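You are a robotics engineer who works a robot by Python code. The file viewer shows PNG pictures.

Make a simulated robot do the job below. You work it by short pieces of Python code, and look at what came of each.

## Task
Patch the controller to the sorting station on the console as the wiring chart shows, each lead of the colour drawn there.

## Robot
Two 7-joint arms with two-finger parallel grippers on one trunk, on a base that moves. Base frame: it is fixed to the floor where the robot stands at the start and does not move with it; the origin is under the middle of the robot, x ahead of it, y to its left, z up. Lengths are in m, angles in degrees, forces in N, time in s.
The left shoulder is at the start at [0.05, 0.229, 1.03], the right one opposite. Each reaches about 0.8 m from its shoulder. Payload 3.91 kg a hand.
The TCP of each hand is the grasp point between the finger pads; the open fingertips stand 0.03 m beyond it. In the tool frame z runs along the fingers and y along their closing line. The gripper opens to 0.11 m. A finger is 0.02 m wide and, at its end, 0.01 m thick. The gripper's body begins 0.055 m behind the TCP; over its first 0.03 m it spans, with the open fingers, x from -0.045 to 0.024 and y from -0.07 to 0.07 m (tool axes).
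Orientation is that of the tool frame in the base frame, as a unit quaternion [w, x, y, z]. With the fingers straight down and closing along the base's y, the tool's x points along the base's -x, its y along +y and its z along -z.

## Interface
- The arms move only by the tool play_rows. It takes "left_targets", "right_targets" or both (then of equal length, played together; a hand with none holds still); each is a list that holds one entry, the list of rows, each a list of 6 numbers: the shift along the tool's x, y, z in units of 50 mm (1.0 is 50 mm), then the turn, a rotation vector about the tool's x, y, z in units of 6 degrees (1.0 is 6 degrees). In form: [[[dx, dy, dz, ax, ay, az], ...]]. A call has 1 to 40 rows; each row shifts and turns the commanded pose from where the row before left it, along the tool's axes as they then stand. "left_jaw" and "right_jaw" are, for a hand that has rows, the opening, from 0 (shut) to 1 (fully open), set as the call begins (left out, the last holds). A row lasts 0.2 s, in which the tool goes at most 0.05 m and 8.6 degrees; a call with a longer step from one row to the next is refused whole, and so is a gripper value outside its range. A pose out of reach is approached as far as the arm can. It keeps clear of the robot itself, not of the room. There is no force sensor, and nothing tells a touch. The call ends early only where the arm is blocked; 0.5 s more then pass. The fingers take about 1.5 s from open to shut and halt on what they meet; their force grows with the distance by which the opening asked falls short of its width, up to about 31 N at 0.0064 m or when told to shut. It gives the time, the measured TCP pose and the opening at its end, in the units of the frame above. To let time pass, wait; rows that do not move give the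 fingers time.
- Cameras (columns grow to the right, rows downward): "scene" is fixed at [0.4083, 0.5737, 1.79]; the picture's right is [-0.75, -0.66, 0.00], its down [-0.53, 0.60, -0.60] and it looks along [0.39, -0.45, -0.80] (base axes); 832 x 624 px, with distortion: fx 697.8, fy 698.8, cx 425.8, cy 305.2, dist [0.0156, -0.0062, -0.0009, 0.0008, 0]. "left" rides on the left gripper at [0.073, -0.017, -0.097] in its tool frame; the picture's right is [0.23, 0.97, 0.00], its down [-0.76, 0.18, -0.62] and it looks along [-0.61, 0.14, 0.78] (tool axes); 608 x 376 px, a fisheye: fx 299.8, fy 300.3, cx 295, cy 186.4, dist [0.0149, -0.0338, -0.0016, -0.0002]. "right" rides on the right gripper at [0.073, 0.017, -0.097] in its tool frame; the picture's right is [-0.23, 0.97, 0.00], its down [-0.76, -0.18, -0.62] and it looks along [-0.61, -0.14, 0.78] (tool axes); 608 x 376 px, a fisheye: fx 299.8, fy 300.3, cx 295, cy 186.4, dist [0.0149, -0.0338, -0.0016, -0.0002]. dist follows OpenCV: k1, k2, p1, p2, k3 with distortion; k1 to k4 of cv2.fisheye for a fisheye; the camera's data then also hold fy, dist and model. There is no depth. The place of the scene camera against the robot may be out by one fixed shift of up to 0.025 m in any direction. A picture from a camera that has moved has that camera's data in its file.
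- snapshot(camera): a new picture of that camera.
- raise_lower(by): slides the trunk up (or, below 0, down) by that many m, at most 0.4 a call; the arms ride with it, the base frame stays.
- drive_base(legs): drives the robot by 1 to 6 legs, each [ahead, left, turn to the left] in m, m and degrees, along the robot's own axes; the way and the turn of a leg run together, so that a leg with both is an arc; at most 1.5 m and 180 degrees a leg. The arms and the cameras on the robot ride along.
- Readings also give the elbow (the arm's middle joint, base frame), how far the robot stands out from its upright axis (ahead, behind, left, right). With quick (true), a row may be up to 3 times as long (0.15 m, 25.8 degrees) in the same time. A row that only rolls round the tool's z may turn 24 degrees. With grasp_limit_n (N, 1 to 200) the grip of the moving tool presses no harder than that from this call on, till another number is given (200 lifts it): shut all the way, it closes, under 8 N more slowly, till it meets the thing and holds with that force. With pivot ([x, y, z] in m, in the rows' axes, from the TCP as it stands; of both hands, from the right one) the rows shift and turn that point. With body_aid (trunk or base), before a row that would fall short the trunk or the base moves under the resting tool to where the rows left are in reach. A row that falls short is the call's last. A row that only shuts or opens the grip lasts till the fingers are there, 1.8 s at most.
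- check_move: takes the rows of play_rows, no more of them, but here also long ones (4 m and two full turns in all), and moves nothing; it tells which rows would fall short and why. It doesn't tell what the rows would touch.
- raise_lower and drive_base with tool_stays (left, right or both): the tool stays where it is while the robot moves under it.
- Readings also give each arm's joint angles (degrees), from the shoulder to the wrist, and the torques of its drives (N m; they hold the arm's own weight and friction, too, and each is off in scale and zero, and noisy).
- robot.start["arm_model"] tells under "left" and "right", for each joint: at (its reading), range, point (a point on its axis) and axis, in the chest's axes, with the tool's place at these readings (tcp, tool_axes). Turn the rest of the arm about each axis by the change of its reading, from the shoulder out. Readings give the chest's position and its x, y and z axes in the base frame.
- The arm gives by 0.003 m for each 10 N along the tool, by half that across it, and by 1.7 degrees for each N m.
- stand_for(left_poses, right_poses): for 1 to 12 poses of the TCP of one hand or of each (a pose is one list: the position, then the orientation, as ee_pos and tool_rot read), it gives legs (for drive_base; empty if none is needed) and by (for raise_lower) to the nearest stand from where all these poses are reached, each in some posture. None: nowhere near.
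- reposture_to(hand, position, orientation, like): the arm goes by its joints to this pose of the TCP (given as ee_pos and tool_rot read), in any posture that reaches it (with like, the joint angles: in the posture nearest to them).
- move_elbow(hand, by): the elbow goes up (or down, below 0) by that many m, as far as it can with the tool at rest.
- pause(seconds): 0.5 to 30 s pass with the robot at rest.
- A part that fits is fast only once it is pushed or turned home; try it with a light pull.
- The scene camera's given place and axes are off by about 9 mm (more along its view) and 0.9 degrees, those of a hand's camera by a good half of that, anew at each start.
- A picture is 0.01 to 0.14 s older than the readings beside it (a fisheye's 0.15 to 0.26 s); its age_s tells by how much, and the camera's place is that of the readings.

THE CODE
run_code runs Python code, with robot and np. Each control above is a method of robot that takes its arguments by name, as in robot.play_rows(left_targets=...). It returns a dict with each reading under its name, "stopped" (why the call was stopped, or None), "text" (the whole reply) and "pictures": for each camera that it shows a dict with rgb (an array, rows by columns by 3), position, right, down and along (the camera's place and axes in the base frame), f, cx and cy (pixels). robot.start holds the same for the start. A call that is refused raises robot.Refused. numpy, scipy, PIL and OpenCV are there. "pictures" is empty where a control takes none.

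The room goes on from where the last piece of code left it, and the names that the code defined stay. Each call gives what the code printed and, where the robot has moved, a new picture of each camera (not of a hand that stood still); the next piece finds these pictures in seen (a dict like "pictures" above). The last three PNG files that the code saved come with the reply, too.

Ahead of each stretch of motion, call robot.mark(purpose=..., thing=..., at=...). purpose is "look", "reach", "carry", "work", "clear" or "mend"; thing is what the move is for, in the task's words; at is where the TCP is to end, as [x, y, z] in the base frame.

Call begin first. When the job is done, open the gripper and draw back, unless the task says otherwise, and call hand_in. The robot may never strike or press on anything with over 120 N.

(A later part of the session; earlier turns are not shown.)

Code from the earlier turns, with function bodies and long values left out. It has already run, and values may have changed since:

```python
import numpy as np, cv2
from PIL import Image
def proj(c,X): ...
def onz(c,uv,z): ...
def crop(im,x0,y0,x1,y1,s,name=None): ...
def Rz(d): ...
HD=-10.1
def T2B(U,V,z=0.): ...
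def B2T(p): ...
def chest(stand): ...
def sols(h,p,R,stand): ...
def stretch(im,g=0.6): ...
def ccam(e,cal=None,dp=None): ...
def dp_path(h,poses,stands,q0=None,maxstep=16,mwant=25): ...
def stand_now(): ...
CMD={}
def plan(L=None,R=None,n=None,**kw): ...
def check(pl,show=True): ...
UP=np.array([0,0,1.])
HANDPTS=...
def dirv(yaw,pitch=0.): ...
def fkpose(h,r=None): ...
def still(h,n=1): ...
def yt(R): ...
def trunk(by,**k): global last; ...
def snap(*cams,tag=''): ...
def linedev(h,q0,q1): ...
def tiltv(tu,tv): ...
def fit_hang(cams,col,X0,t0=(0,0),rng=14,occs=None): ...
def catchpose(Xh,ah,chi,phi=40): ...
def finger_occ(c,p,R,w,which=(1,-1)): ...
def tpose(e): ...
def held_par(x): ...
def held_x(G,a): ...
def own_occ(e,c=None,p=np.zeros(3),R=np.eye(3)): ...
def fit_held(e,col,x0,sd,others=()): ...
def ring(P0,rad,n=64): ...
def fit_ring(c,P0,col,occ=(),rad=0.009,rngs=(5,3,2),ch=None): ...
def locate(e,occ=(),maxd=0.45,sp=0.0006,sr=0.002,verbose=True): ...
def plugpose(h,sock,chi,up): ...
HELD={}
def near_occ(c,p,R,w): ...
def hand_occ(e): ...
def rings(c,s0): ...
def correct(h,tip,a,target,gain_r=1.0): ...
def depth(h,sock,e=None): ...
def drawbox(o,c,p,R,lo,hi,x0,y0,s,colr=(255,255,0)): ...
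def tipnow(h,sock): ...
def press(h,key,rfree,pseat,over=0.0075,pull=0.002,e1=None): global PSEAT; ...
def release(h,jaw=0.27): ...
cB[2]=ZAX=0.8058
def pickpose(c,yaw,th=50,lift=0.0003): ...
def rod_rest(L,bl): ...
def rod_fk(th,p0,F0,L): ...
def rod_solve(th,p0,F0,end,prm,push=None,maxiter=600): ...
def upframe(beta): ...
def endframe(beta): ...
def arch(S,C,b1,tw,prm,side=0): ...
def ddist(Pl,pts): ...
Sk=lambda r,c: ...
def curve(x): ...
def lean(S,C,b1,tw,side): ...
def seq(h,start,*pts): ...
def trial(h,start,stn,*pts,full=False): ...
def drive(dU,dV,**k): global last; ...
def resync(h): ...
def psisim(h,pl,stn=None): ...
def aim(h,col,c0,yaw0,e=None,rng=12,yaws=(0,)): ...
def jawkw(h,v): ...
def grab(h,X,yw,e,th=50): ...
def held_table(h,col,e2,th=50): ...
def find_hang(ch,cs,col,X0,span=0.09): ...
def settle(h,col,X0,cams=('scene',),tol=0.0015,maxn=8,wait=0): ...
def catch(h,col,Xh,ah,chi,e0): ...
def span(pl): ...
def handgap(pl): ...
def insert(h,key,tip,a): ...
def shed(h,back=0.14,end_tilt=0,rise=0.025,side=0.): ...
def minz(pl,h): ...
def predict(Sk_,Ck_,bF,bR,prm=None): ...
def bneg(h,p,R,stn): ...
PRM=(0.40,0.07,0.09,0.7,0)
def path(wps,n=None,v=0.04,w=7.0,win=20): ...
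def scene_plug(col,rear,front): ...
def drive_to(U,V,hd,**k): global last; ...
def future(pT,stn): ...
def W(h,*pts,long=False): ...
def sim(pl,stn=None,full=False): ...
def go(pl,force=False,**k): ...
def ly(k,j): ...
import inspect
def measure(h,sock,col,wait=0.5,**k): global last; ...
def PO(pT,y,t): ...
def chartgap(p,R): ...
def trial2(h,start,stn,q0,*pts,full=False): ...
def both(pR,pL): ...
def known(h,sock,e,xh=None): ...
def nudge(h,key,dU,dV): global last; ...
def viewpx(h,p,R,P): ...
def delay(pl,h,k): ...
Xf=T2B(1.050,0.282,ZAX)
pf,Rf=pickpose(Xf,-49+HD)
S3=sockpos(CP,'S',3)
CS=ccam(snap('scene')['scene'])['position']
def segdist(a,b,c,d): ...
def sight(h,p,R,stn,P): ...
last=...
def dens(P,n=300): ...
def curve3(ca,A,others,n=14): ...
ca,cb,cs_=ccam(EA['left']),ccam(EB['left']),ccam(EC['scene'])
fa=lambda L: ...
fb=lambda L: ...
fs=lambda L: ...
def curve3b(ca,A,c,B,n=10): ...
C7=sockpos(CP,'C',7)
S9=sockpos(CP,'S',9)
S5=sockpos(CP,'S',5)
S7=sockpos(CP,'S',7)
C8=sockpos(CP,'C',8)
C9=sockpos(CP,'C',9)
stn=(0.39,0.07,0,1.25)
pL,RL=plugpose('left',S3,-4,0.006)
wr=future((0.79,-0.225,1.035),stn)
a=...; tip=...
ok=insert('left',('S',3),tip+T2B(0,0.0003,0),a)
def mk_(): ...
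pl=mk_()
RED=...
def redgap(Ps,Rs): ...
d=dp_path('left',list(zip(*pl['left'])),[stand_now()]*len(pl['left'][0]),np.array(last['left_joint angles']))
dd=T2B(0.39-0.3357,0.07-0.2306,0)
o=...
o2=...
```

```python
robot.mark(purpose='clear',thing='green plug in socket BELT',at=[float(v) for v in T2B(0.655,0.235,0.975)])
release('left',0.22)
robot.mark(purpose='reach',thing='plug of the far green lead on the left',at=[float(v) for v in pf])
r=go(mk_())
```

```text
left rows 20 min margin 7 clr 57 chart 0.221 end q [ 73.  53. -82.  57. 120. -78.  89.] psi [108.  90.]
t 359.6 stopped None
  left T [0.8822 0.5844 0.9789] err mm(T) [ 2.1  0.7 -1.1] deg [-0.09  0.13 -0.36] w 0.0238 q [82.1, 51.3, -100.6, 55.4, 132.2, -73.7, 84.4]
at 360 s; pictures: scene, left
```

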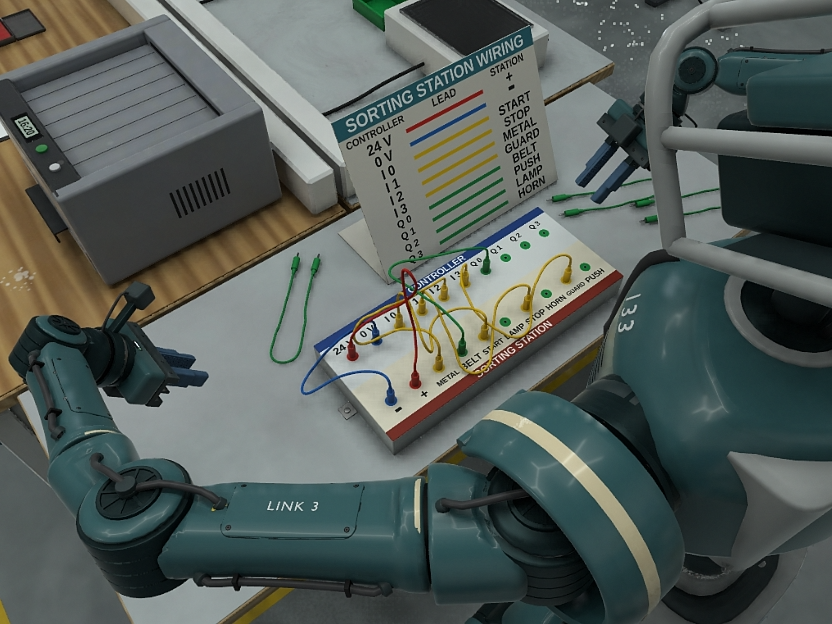

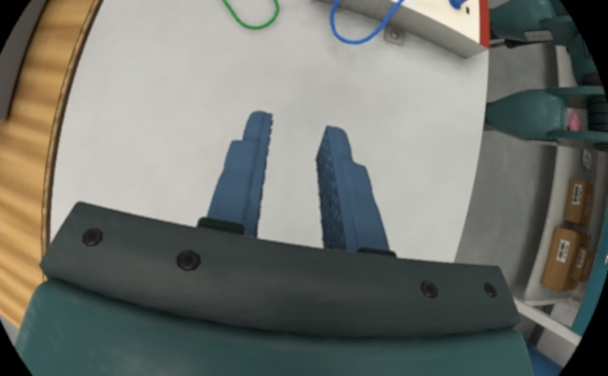

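```python
r=drive_to(0.39,0.07,0); print(r['text'][:300])
if not r['stopped']:
    pl=plan(L=W('left',(B2T(pf+0.047*UP),311,50)),w=8,v=0.035); n=len(pl['left'][0])-1; pl.update(still('right',n))
    r=go(pl,lj=0.28,rj=0.45)
    last=dict(robot.pause(seconds=0.5))
    X,yw,e=aim('left','g',Xf,-49+HD,rng=20,yaws=(-8,0,8))
```

```text
chest T [0.3897 0.0744 1.2511] heading 0.1 None {'left': array([0.936, 0.425, 0.979]), 'right': array([ 0.792, -0.221,  1.035])}
clock: 361.9
left_ee_pos: [0.9961, 0.2547, 0.9789]
left_tool_rot: [-0.228, -0.625, 0.72, -0.196]
left_width: 0.0238
left_joint angles: [82.1, 51.6, -100.7, 56.0, 132.1, -73.2, 85.0]
left_joint torques: [11.11, 1.02, 4.22, -0.94, 0.62, 0.09, -0.04]
left_elbow: [0.7266, 0.4153, 1.2193]
right_ee_pos: [
left rows 8 min margin 23 clr 88 chart 0.071 end q [ 63.  35. -91.  49. 139. -31. 106.] psi [102.  96.]
right rows 8 min margin 33 clr 202 chart 0.174 end q [ 77.  83. -90. 110. 120. -57. -64.] psi [96. 96.]
t 363.9 stopped None
  left T [1.038  0.2972 0.8745] err mm(T) [ 2.2 -1.2  0.9] deg [ 0.1   0.01 -0.11] w 0.0313 q [64.0, 34.2, -91.9, 48.3, 139.8, -30.6, 105.8]
  right T [ 0.7914 -0.2215  1.0346] err mm(T) [-0.7 -1.  -0.2] deg [ 0.01  0.06 -0.03] w 0.0492 q [81.1, 82.9, -93.6, 110.2, 121.0, -56.1, -64.5]
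  plug at [1.0497 0.2812 0.8058] yaw -47.1 moved mm [-0.3 -0.8  0. ] [0.13] [167] q 0.92
at 364 s; pictures: scene, right, left, a.png
```

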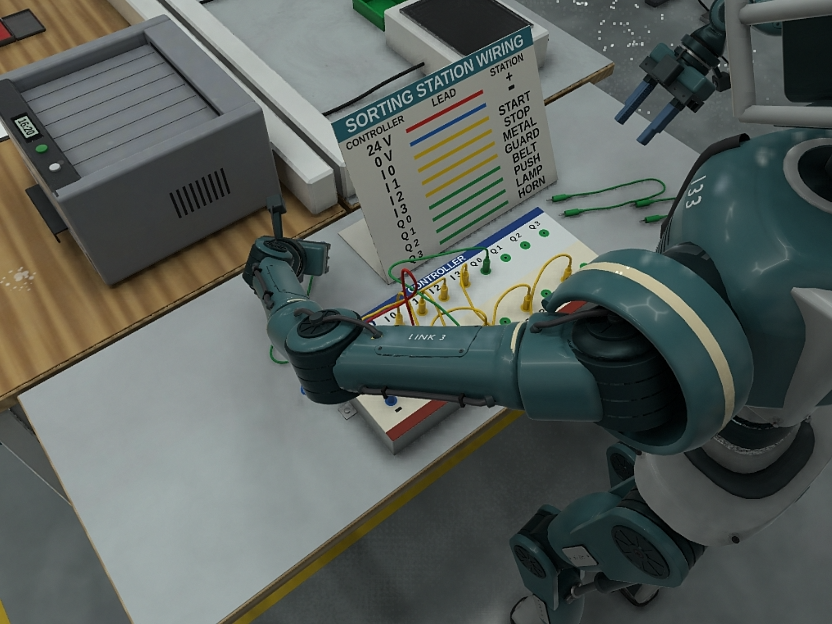

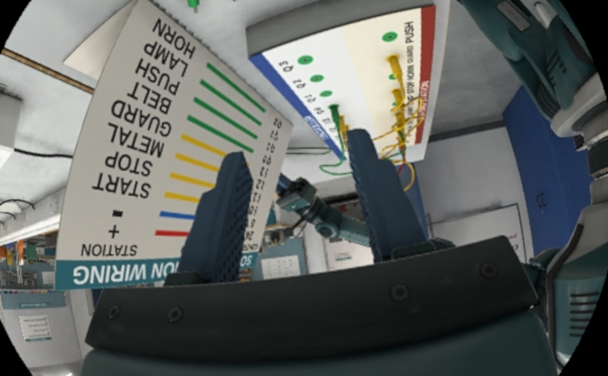

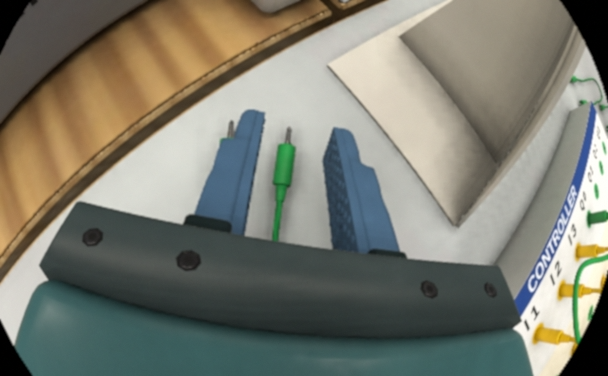

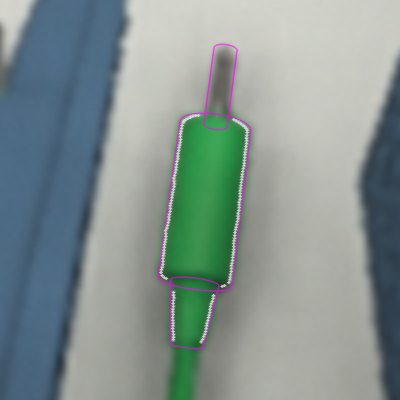

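```python
e2=grab('left',X,yw,e)
if e2: held_table('left','g',e2)
stn_=stand_now()
for U,V,z in((0.76,-0.04,1.36),(0.76,-0.06,1.35),(0.75,-0.05,1.34),(0.77,-0.03,1.34)):
    p_,R_=PO((U,V,z),145,-31); P=T2B(U+0.045,V-0.05,z-0.36); pc_,Rc_=catchpose(P,-UP,80)
    print('  ',(U,V,z),'left',bneg('left',p_,R_,stn_),'catch',bneg('right',pc_,Rc_,stn_),sight('left',p_,R_,(0.39,0.074,0,1.25),P),viewpx('right',*CMD['right'],[P]) if False else proj(ccam(snap('right')['right']),P[None]).round(),proj(cs_,P[None]).round())
```

```text
down: give 2.8 F [-0.7  0.2  4.7] None
  width 0.0103 q [57.4, 28.8, -85.9, 38.6, 141.3, -30.9, 98.5]
  held [ 0.1 -5.9 49.6  0.1 -0.1] [0.15] [126]
   (0.76, -0.04, 1.36) left 28 catch 28 [(78, 6, -10), (90, 15, -13), (102, 23, -19), (114, 27, -28)] [[332. 178.]] [[577. 164.]]
   (0.76, -0.06, 1.35) left 24 catch 29 [(78, 7, -10), (90, 16, -13), (102, 22, -19), (114, 24, -29)] [[324. 161.]] [[584. 164.]]
   (0.75, -0.05, 1.34) left 26 catch 27 [(78, 7, -9), (90, 15, -12), (102, 24, -18), (114, 26, -27)] [[336. 150.]] [[583. 174.]]
   (0.77, -0.03, 1.34) left 30 catch 31 [(78, 8, -11), (90, 17, -14), (102, 26, -21), (114, 30, -31)] [[321. 161.]] [[566. 173.]]
at 366 s; pictures: scene, left, a.png
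```

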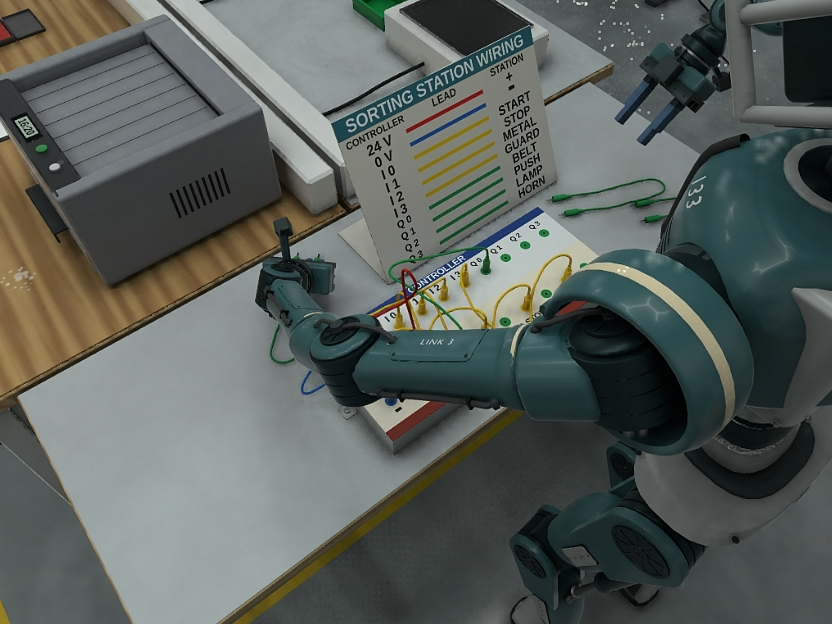

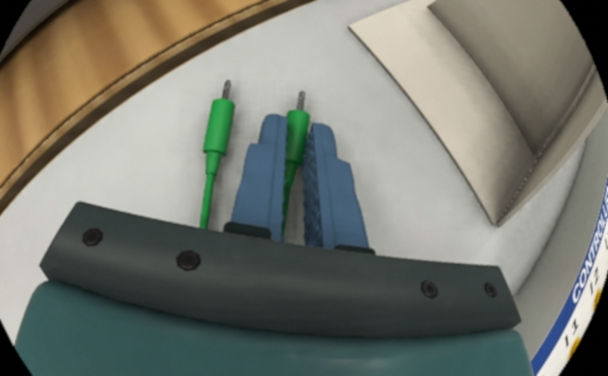

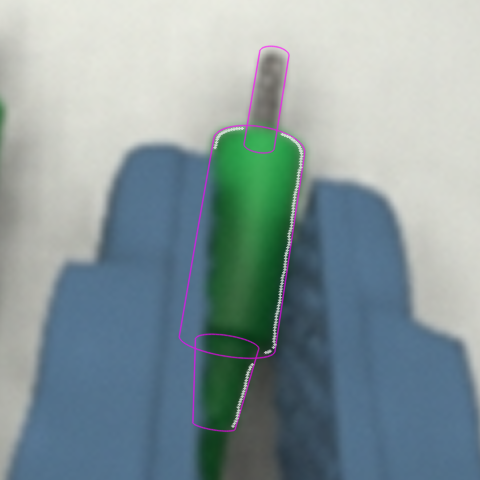

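```python
def armpx(h,p,R,stn,psi):
    c,Rc=chest(stn); q,el,ps,m,clr=sols(h,p,R,stn); ok=np.nonzero(q[:,5]<0)[0]; i=ok[np.abs(ps[ok]-psi).argmin()]
    S=c+Rc@np.array([0.05,0.229*(1 if h=='left' else -1),0]); Wr=p-0.19*R[:,2]; return S,el[i],Wr,m[i]
def clear2(P,S,El,Wr,p): return [int(1000*(segdist(CS,P,a_,b_)-r_)) for a_,b_,r_ in((S,El,0.052),(El,El,0.06),(El,Wr,0.045),(Wr,p,0.06))]
p_,R_=PO((0.715,0.10,1.36),145,-31); S,El,Wr,m=armpx('left',p_,R_,(0.3357,0.2306,0,1.249),114); print('last time',proj(cs_,np.array([S,El,Wr])).round(),clear2(T2B(0.76,0.049,1.0),S,El,Wr,p_))
st=(0.39,0.074,0,1.25)
for U,V,z,y_ in((0.76,-0.04,1.36,145),(0.72,-0.08,1.33,140),(0.72,-0.08,1.33,125),(0.80,0.05,1.36,170),(0.83,0.08,1.37,160),(0.82,0.02,1.35,165),(0.80,0.10,1.38,180),(0.72,-0.02,1.33,125)):
    p_,R_=PO((U,V,z),y_,-31); P=T2B(U,V,z-0.36)+0.067*Rz(HD)@dirv(y_-193); pc_,Rc_=catchpose(P,-UP,80)
    S,El,Wr,m=armpx('left',p_,R_,st,114); print((U,V,z,y_),B2T(P).round(3),'m',round(m),'catch',bneg('right',pc_,Rc_,stn_),proj(cs_,P[None]).round(),clear2(P,S,El,Wr,p_))
```

```text
last time [[541. 525.]
 [347. 148.]
 [638. -98.]] [40, 76, 78, 142]
(0.76, -0.04, 1.36, 145) [ 0.805 -0.09   1.   ] m 28 catch 28 [[577. 164.]] [-10, 81, 96, 168]
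(0.72, -0.08, 1.33, 140) [ 0.76  -0.134  0.97 ] m 22 catch 23 [[612. 181.]] [0, 108, 121, 165]
(0.72, -0.08, 1.33, 125) [ 0.745 -0.142  0.97 ] m 25 catch 21 [[622. 184.]] [13, 119, 131, 165]
(0.8, 0.05, 1.36, 170) [0.862 0.024 1.   ] m 24 catch 40 [[501. 177.]] [-40, 50, 65, 164]
(0.83, 0.08, 1.37, 160) [0.886 0.044 1.01 ] m 32 catch 46 [[482. 169.]] [-35, 32, 47, 162]
(0.82, 0.02, 1.35, 165) [ 0.879 -0.011  0.99 ] m 28 catch 44 [[509. 166.]] [-42, 50, 65, 167]
(0.8, 0.1, 1.38, 180) [0.865 0.085 1.02 ] m 19 catch 43 [[471. 184.]] [-42, 34, 49, 165]
(0.72, -0.02, 1.33, 125) [ 0.745 -0.082  0.97 ] m 37 catch 17 [[598. 200.]] [8, 119, 126, 156]
at 366 s; pictures: none, as the robot has not moved
```

```python
robot.mark(purpose='carry',thing='far green lead',at=[float(v) for v in T2B(0.89,0.40,1.37)])
p0=B2T(CMD['left'][0])
pl=plan(L=W('left',((p0[0]-0.006,p0[1]+0.008,0.885),309,46,0.8),((0.99,0.385,1.11),245,10),((0.89,0.40,1.37),172,-24)),w=8,v=0.045)
r=go(pl)
print(bneg('right',*PO((0.745,-0.265,1.01),262,-40),stn_))
```

```text
left rows 23 min margin 22 clr 48 chart 0.067 end q [ 144.   51. -115.   82.  111.  -91.   20.] psi [90. 96.]
t 371.3 stopped None
  left T [0.8901 0.4009 1.3704] err mm(T) [0.1 0.9 0.4] deg [-0.14 -0.19 -0.04] w 0.0098 q [130.4, 52.9, -93.5, 81.6, 101.6, -99.2, 22.4]
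33
at 371 s; pictures: scene, left
```

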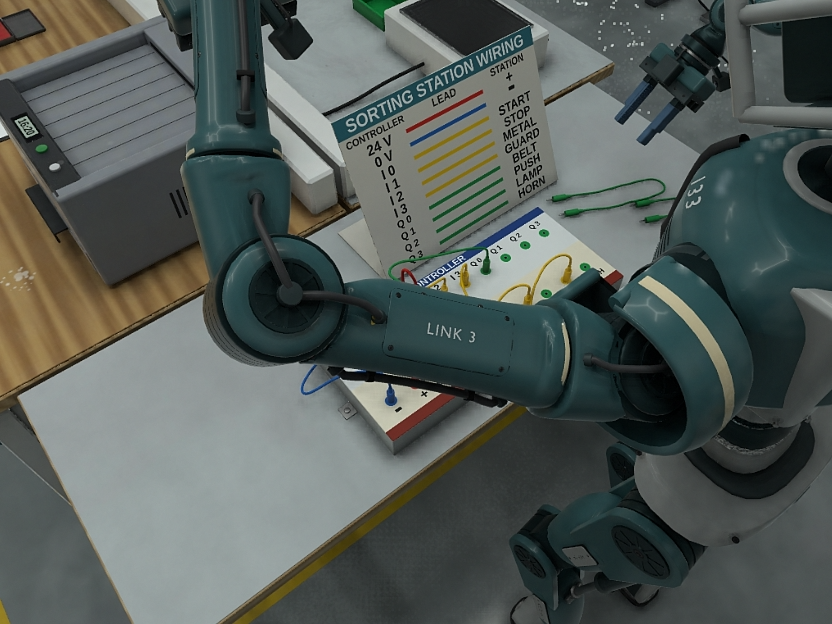

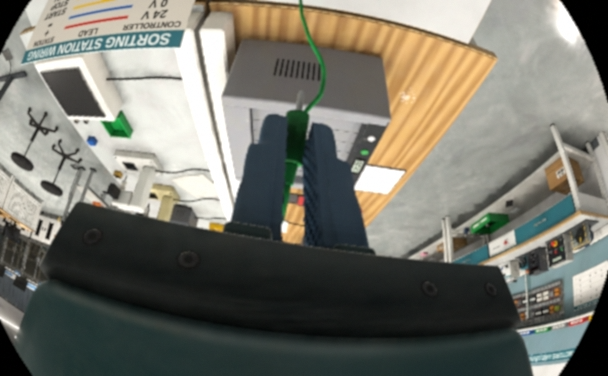

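```python
robot.mark(purpose='carry',thing='far green lead to the right hand',at=[float(v) for v in T2B(0.72,-0.08,1.33)])
pL_=plan(L=W('left',((0.825,0.31,1.435),158,-28),((0.765,0.08,1.41),140,-31),((0.72,-0.08,1.33),128,-31)),win=(48,62))
pR_=plan(R=W('right',((0.745,-0.265,1.01),262,-40)),v=0.015)
pl=both(pR_,pL_); print(B2T(pl['left'][0][::3]).round(3))
r=go(pl)
if r: Xh,ah,E=settle('right','g',T2B(0.748,-0.14,0.97),wait=3,tol=0.002)
```

```text
[[ 0.89   0.4    1.37 ]
 [ 0.887  0.396  1.373]
 [ 0.867  0.365  1.391]
 [ 0.83   0.291  1.415]
 [ 0.794  0.187  1.419]
 [ 0.764  0.078  1.396]
 [ 0.738 -0.015  1.361]
 [ 0.724 -0.067  1.336]
 [ 0.72  -0.08   1.33 ]]
right rows 25 min margin 33 clr 201 chart 0.174 end q [-23.  81.  12. 110. 117. -67. -74.] psi [96. 90.]
left rows 25 min margin 16 clr 51 chart 0.353 end q [129.   2. -81.  93. 107. -75.  47.] psi [ 84. 114.]
t 377.0 stopped None
  right T [ 0.746  -0.2638  1.0099] err mm(T) [ 1.   1.2 -0.1] deg [-0.04 -0.2  -0.16] w 0.0492 q [77.1, 91.3, -95.2, 110.4, 125.1, -58.9, -79.4]
  left T [ 0.72   -0.079   1.3286] err mm(T) [ 0.   1.  -1.4] deg [-0.16  0.1   0.24] w 0.0101 q [132.0, 2.4, -84.1, 93.3, 110.7, -71.1, 45.8]
   [ 0.7508 -0.1442  0.9735] [-2.  -0.2] [0.32, 0.15] [122, 43] q 0.87 0.84
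   [ 0.7512 -0.1421  0.9732] [-1.7 -0.2] [0.31, 0.2] [119, 43] q 0.86 0.83
   [ 0.7513 -0.1416  0.9732] [-1.8 -0.3] [0.34, 0.17] [121, 43] q 0.86 0.84
at 381 s; pictures: scene, right, left, a.png
```

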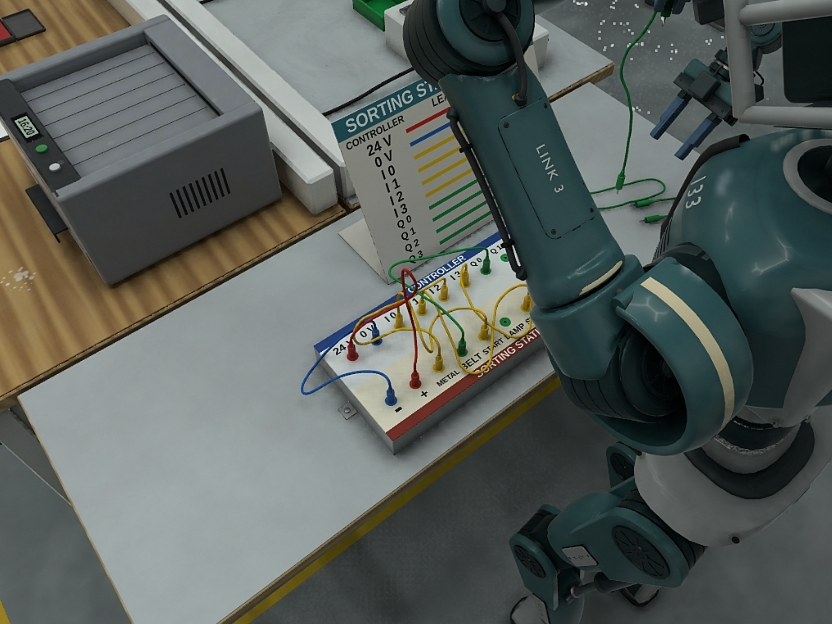

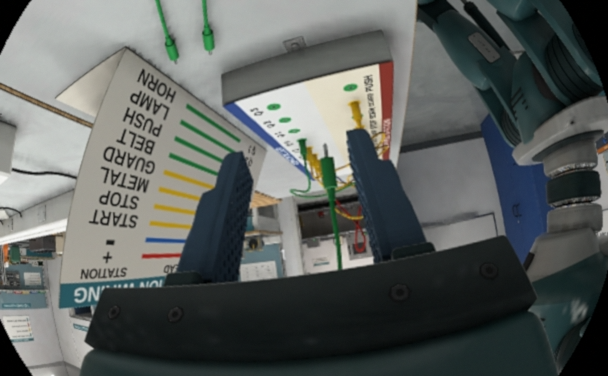

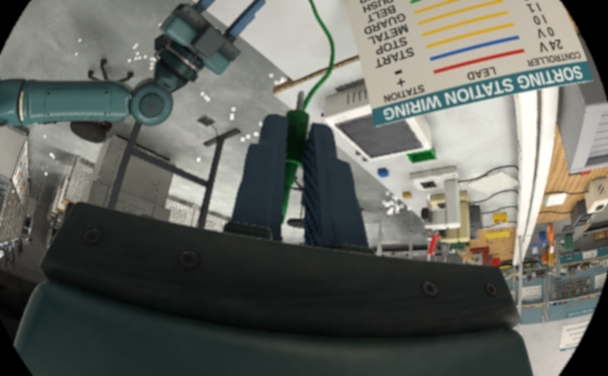

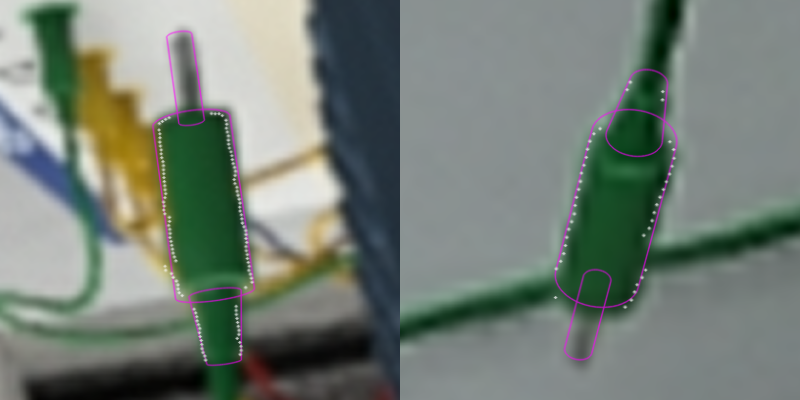

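```python
e2=catch('right','g',Xh,ah,85,E['right'])
HELD['right']=HELD['right']+np.array([0.4,-0.6,0,0,0])
pC,RC=plugpose('right',C7,95,0.006); tC=B2T(pC); print(tC,yt(RC))
E=snap('left','right',tag='now')
for wl,y_,t_ in(((0.69,0.10,1.03),148,-28),((0.69,0.12,1.03),150,-26),((0.70,0.10,1.03),150,-28),((0.69,0.07,1.04),165,-25),((0.68,0.05,1.04),140,-22),((0.685,0.09,1.04),155,-22)):
    p_,R_=PO(wl,y_,t_); print(wl,y_,t_,bneg('left',p_,R_,stand_now()),viewpx('left',p_,R_,[C7,C7+0.03*UP])[0].tolist(),round(handgap({'left':([p_],[R_]),'right':([pC],[RC])}),3))
```

```text
right rows 7 min margin 24 clr 191 chart 0.197 end q [ 15.  70. -27. 120. 100. -66. -55.] psi [102.  78.]
  expected in hand [-1.3  0.5 50.   0.7  1.1] shift px [2. 1.] q 0.84
  width 0.0104 held [-0.1  0.5 50.  -0.3 -0.1] [0.43] [46]
[0.8211 0.02   0.9046] (np.float64(-84.99999999999999), np.float64(-40.01542352600493))
(0.69, 0.1, 1.03) 148 -28 2 [[299.0, 85.0], [296.0, 105.0]] 0.1
(0.69, 0.12, 1.03) 150 -26 1 [[277.0, 93.0], [273.0, 113.0]] 0.113
(0.7, 0.1, 1.03) 150 -28 4 [[292.0, 78.0], [288.0, 98.0]] 0.093
(0.69, 0.07, 1.04) 165 -25 10 [[287.0, 80.0], [284.0, 99.0]] 0.083
(0.68, 0.05, 1.04) 140 -22 11 [[356.0, 95.0], [357.0, 115.0]] 0.091
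(0.685, 0.09, 1.04) 155 -22 6 [[289.0, 98.0], [287.0, 117.0]] 0.1
at 384 s; pictures: scene, right, a.png
```

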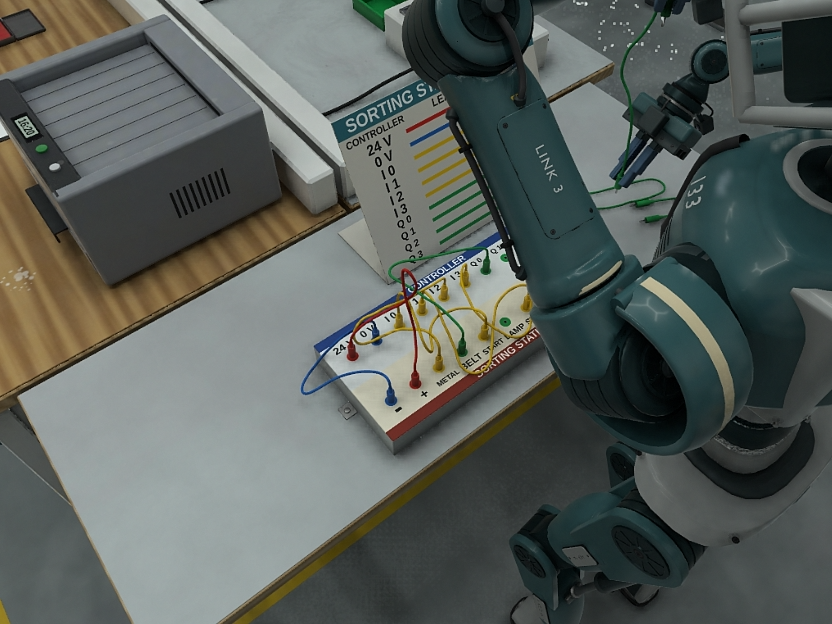

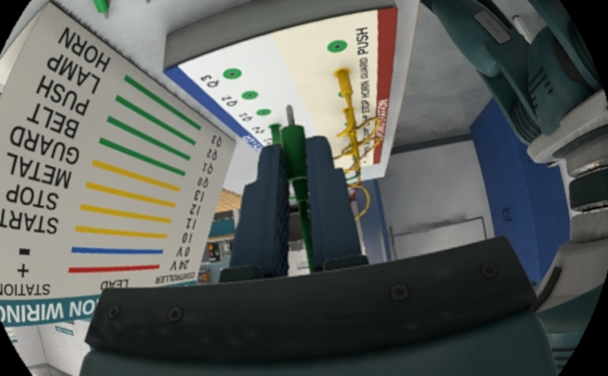

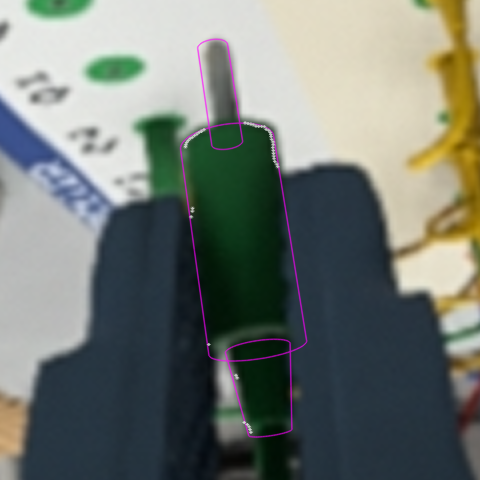

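```python
wl=(0.678,0.025,1.04)
p_,R_=PO(wl,150,-24); print(viewpx('left',p_,R_,[C7,C7+0.03*UP]))
pL_=plan(L=W('left',((0.695,-0.02,1.19),140,-28),(wl,150,-24,0.8)),w=8,v=0.03,win=25)
pR_=plan(R=W('right',((0.805,-0.10,0.975),272,-40,0.8),((tC[0]+0.002,tC[1]-0.012,0.94),275,-40,0.8))+[(pC+0.018*UP,RC,0.7),(pC,RC,0.4)],w=8,v=0.03,win=20)
pl=both(delay(pR_,'right',1),pL_); print(sim(pl),span(pl).round(2),handgap(pl))
if handgap(pl)>0.05 and span(pl).max()<0.355:
    robot.mark(purpose='carry',thing='green plug to socket Q1',at=[float(v) for v in pC])
    r=go(pl)
    if r and not r['stopped']: x,tip,a,E=measure('right',C7,'g',other=True,sd=(1,1.5,2,.4,.8))
```

```text
(array([[358.,  90.],
       [359., 109.]]), 0.347)
right rows 15 min margin 24 clr 103 chart 0.089 end q [  72.   39. -102.   95.  108.  -39.  -56.] psi [96. 96.]
left rows 15 min margin 14 clr 46 chart 0.289 end q [ 113.    2. -112.  129.   69.  -63.  104.] psi [120. 120.]
True [0.33 0.33 0.32 0.3  0.28 0.27 0.25 0.24 0.23 0.22 0.21 0.2  0.2  0.19 0.18 0.18] 0.07963017577826245
right rows 15 min margin 24 clr 103 chart 0.089 end q [  72.   39. -102.   95.  108.  -39.  -56.] psi [96. 96.]
left rows 15 min margin 14 clr 46 chart 0.289 end q [ 113.    2. -112.  129.   69.  -63.  104.] psi [120. 120.]
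t 387.8 stopped None
  right T [0.8226 0.021  0.9034] err mm(T) [ 1.5  0.9 -1.2] deg [-0.17  0.13  0.26] w 0.0104 q [70.3, 38.5, -100.4, 93.7, 107.1, -40.2, -56.4]
  left T [0.6793 0.0255 1.0388] err mm(T) [ 1.3  0.5 -1.2] deg [ 0.12 -0.21 -0.02] w 0.0101 q [118.9, -0.7, -116.3, 129.5, 69.6, -56.2, 107.5]
  locate right ['C7', 'C8', 'S5', 'S7'] rms 0.07 dp [-0.4 -0.9 -0.9] [0.08 0.04 0.06]
  locate left ['C7', 'C8', 'C9', 'S5', 'S7', 'S9'] rms 0.07 dp [-0.7 -0.5 -0.1] [-0.06  0.04  0.  ]
  held [ 0.7 -1.1 49.9 -0.2 -0. ] sd [0.5 0.7 1.8 0.3 0.7] [0.57, 0.27] [45, 16] | tip-sock [1.1 0.2 3.7] lean [-0.2 -0.2]
at 388 s; pictures: scene, right, left, a.png
```

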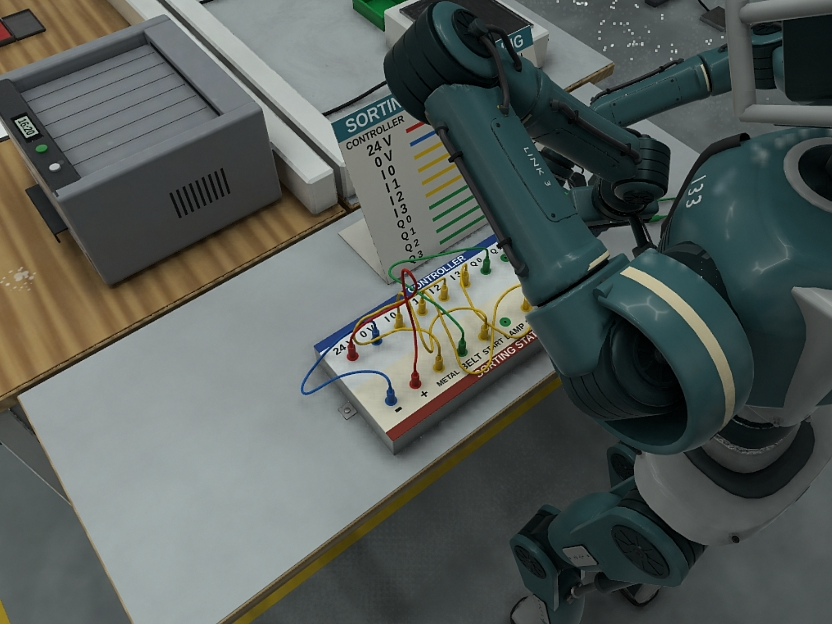

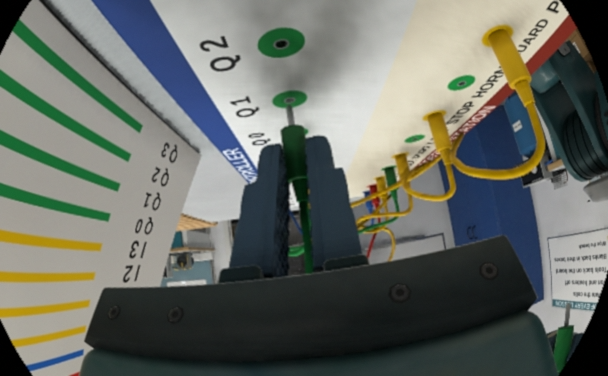

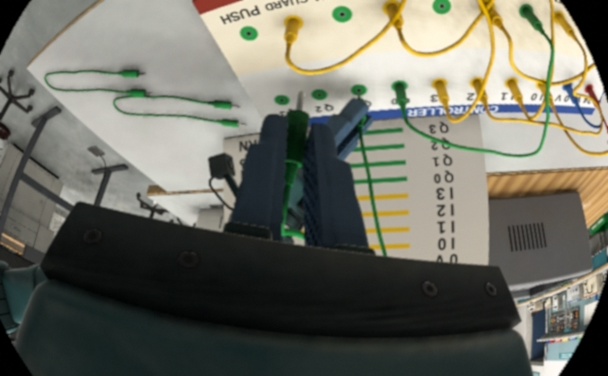

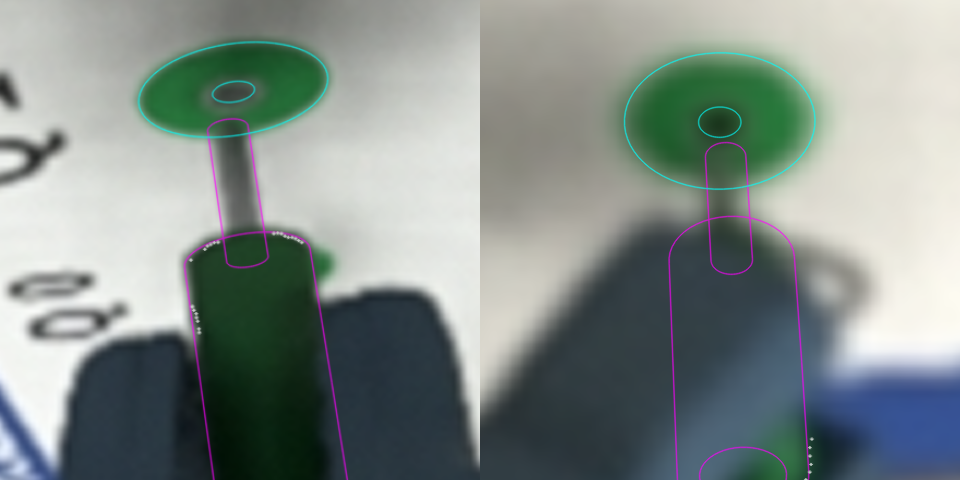

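```python
HELD['right']=x
ok=insert('right',('C',7),tip+T2B(0,-0.0002,0),a); print(ok)
```

```text
entered: tip [ 0.2  0.5 -3.5] F [-0.7 -1.7  5. ]
  pressed: face [0.3 0.4 0.3] F [-0.4 -2.4 14.3] give 4.6
  pulled: face [0.3 0.2 0.3] F [ 3.6  2.8 -5.3] give -3.1
True
at 391 s; pictures: scene, right, b.png
```

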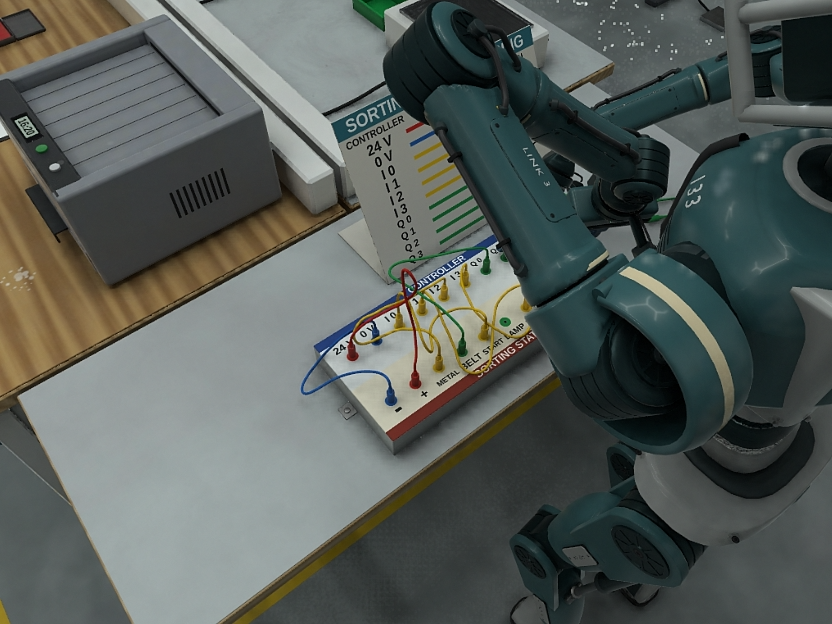

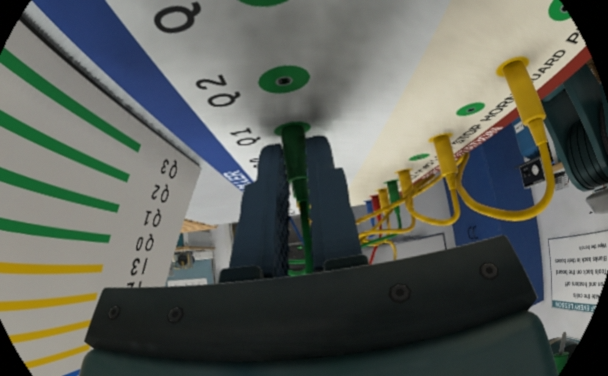

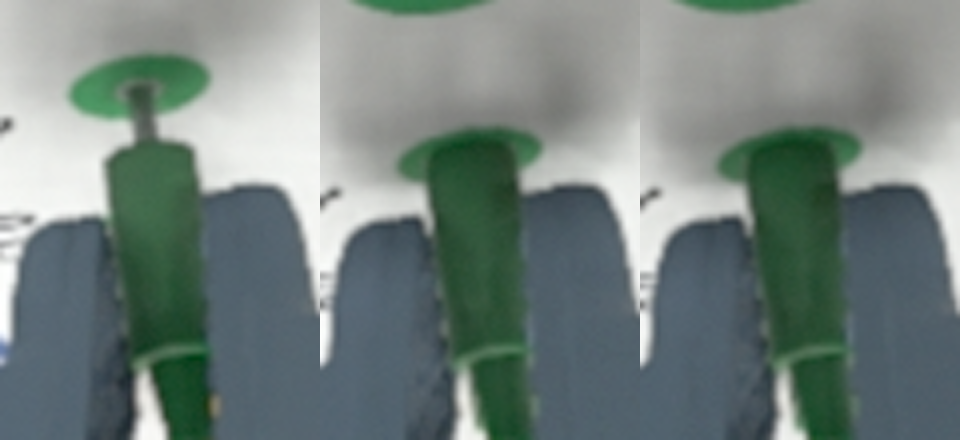

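```python
cl_=ccam(E['left']); print(B2T(onz(cl_,[[131,73],[136,93],[224,105],[230,123]],ZAX)).round(3))
X1=T2B(0.849,-0.174,ZAX); X2=T2B(0.738,-0.278,ZAX)
p1,R1=pickpose(X1,82+HD); p2,R2=pickpose(X2,65+HD)
Vs=(0.04,0.074,0.11,0.14)
pc_,Rc_=catchpose(T2B(0.80,-0.14,0.97),-UP,-45)
for nm,h,p,R in(('gR1','right',p1,R1),('gR2','right',p2,R2),('hang','right',*PO((0.795,-0.2,1.335),270,-31)),('catch','left',pc_,Rc_),('C8','right',*plugpose('right',C8,95,0)),('C9','right',*plugpose('right',C9,95,0)),('S5','left',*plugpose('left',S5,-8,0)),('S5up','left',*plugpose('left',S5,-8,0.08)),('S7','left',*plugpose('left',S7,-15,0)),('S9','left',*plugpose('left',S9,-25,0))):
    print('  ',nm,[[bneg(h,p,R,chest((U,V,0,1.25))) for V in Vs] for U in (0.33,0.36,0.39)])
```

```text
[[ 0.739 -0.272  0.806]
 [ 0.777 -0.295  0.806]
 [ 0.849 -0.167  0.806]
 [ 0.89  -0.178  0.806]]
   gR1 [[40, 35, 28, 20], [50, 46, 40, 34], [55, 50, 48, 44]]
   gR2 [[56, 52, 50, 46], [53, 54, 50, 46], [46, 46, 47, 47]]
   hang [[22, 19, 16, 15], [21, 20, 18, 15], [22, 20, 17, 16]]
   catch [[24, 17, 10, 4], [24, 18, 11, 5], [24, 18, 11, 5]]
   C8 [[56, 56, 54, 53], [57, 56, 56, 56], [49, 49, 49, 50]]
   C9 [[55, 54, 53, 50], [56, 56, 55, 52], [48, 49, 50, 52]]
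   S5 [[17, 20, 25, 29], [13, 17, 21, 25], [10, 13, 18, 21]]
   S5up [[7, 11, 15, 20], [3, 7, 11, 16], [-1, 3, 8, 13]]
   S7 [[25, 30, 30, 27], [22, 26, 26, 24], [19, 23, 23, 21]]
   S9 [[33, 27, 20, 14], [31, 26, 20, 14], [28, 26, 19, 12]]
at 391 s; pictures: none, as the robot has not moved
```

```python
X1=T2B(0.849,-0.171,ZAX); p1,R1=pickpose(X1,82+HD)
pL,RL=plugpose('left',S9,-22,0.006); print(B2T(pL),yt(RL))
def mk_():
    sh=shed('right',back=0.2,end_tilt=0)[:3]
    sv=CMD['right']; CMD['right']=sh[-1][:2]; w2=W('right',((0.835,-0.19,0.935),250,5),((0.84,-0.235,0.935),165,22),(B2T(p1+0.06*UP)+[0,-0.01,0],90,47),(B2T(p1+0.045*UP),82,50,0.6)); CMD['right']=sv
    pR_=plan(R=sh+w2,w=8.2,v=0.045)
    pL_=plan(L=[(pL+0.075*UP+T2B(-0.008,0.006,0),RL,0.8),(pL+0.025*UP,RL,0.6),(pL,RL,0.3)],w=8,v=0.03,win=15)
    k=max(0,min(10,len(pR_['right'][0])-len(pL_['left'][0])))
    return both(pR_,delay(pL_,'left',k))
pl=mk_(); print(sim(pl),handgap(pl),minz(pl,'right'),B2T(pl['right'][0][::4]).round(3))
```

```text
[ 0.6989 -0.0476  0.9043] (np.float64(158.0), np.float64(-40.38773663921147))
right rows 33 min margin 25 clr 83 chart 0.049 end q [ 47.  59. -76.  79. 132. -52.  85.] psi [96. 96.]
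left rows 33 min margin 14 clr 27 chart 0.213 end q [  49.    0. -101.  107.    8.  -91.   86.] psi [126.  60.]
True 0.08495787653497816 0.8446351026440241 [[ 0.82   0.02   0.889]
 [ 0.825 -0.044  0.906]
 [ 0.832 -0.138  0.926]
 [ 0.836 -0.199  0.935]
 [ 0.838 -0.216  0.935]
 [ 0.84  -0.232  0.935]
 [ 0.842 -0.223  0.918]
 [ 0.845 -0.21   0.898]
 [ 0.846 -0.194  0.874]]
at 391 s; pictures: none, as the robot has not moved
```

```python
c=check(pl,False); print(c['text'][:400])
if 'every row' in c['text']:
    robot.mark(purpose='clear',thing='green plug in socket Q1',at=[float(v) for v in p1+0.045*UP])
    release('right',0.28); pl=mk_()
    robot.mark(purpose='carry',thing='other plug of the green lead to socket PUSH',at=[float(v) for v in pL])
    r=go(pl)
    if r and not r['stopped']: x,tip,a,E=measure('left',S9,'g',other=False,sd=(0.7,.3,.7,.3,.6))
```

```text
every row is in reach
right rows 33 min margin 25 clr 83 chart 0.049 end q [ 47.  59. -76.  79. 132. -52.  85.] psi [96. 96.]
left rows 33 min margin 14 clr 27 chart 0.213 end q [  49.    0. -101.  108.    8.  -91.   86.] psi [126.  60.]
t 399.6 stopped None
  right T [ 0.8469 -0.1925  0.8702] err mm(T) [ 0.9  0.1 -1.4] deg [0.04 0.24 0.08] w 0.0304 q [60.9, 59.5, -97.2, 78.1, 145.4, -47.0, 77.2]
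  left T [ 0.6999 -0.0482  0.9054] err mm(T) [ 1.  -0.6  1.1] deg [-0.13  0.11  0.02] w 0.0102 q [77.2, -10.6, -121.9, 107.3, 28.1, -81.0, 115.6]
  locate left ['C8', 'S5', 'S7', 'S9'] rms 0.08 dp [-0.6 -0.8 -1.1] [0.02 0.01 0.1 ]
  held [ 0.3 -5.9 49.6 -0.  -0. ] sd [0.4 0.3 0.7 0.3 0.6] [0.23] [33] | tip-sock [ 0.5 -1.4  6.1] lean [-0.1 -0. ]
at 400 s; pictures: scene, right, left, a.png
```

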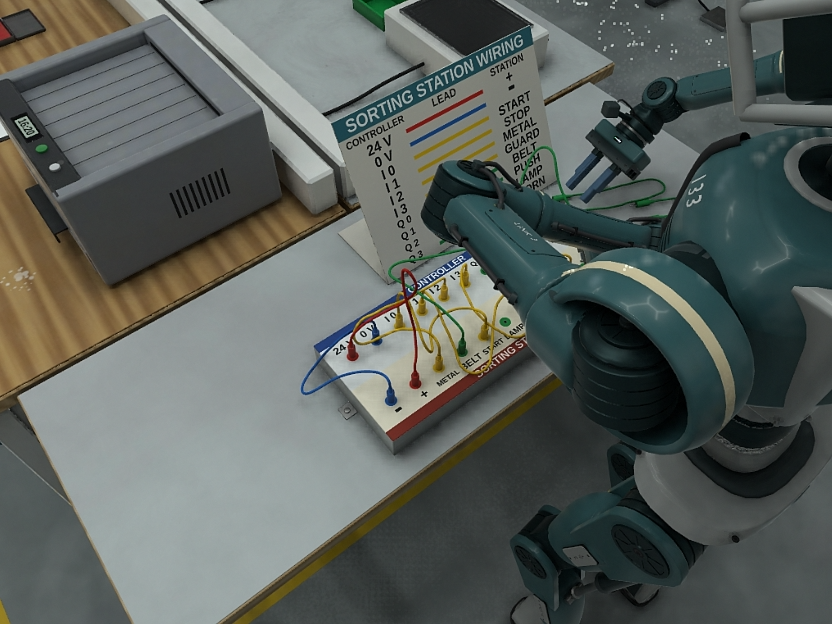

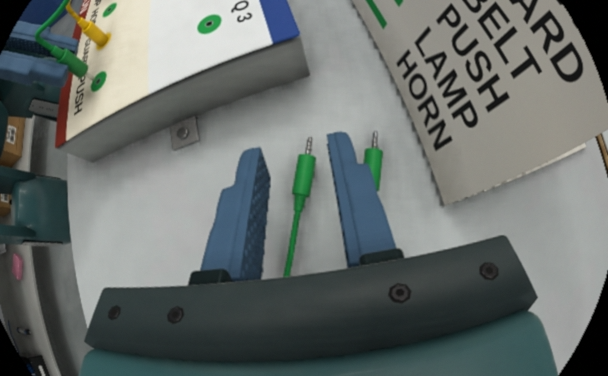

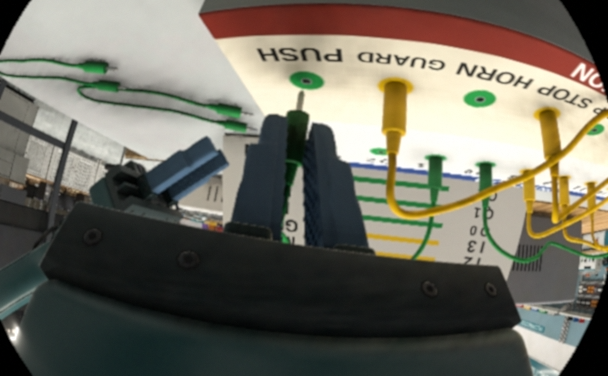

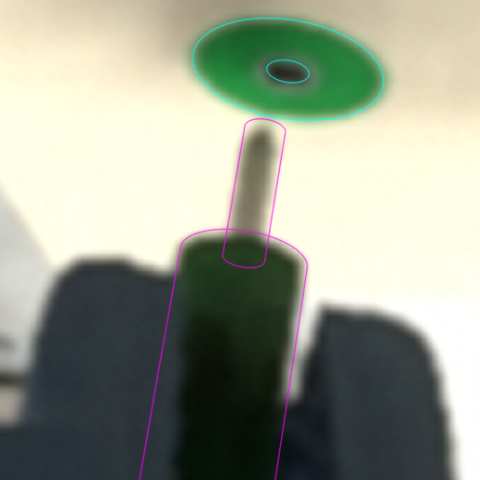

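```python
EE=snap('scene','right',tag='loops')
crop(stretch(EE['scene']['c']['rgb']),480,115,640,235,7,'a.png')
Image.fromarray(np.hstack([crop(EE['right']['c']['rgb'],0,0,160,140,4),crop(E['left']['c']['rgb'],260,140,460,280,4)])).save('b.png')
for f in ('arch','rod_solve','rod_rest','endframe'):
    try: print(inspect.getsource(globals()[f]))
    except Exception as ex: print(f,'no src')
print(PRM)
```

```text
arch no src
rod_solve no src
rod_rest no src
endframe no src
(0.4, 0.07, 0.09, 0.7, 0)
at 400 s; pictures: a.png, b.png
```

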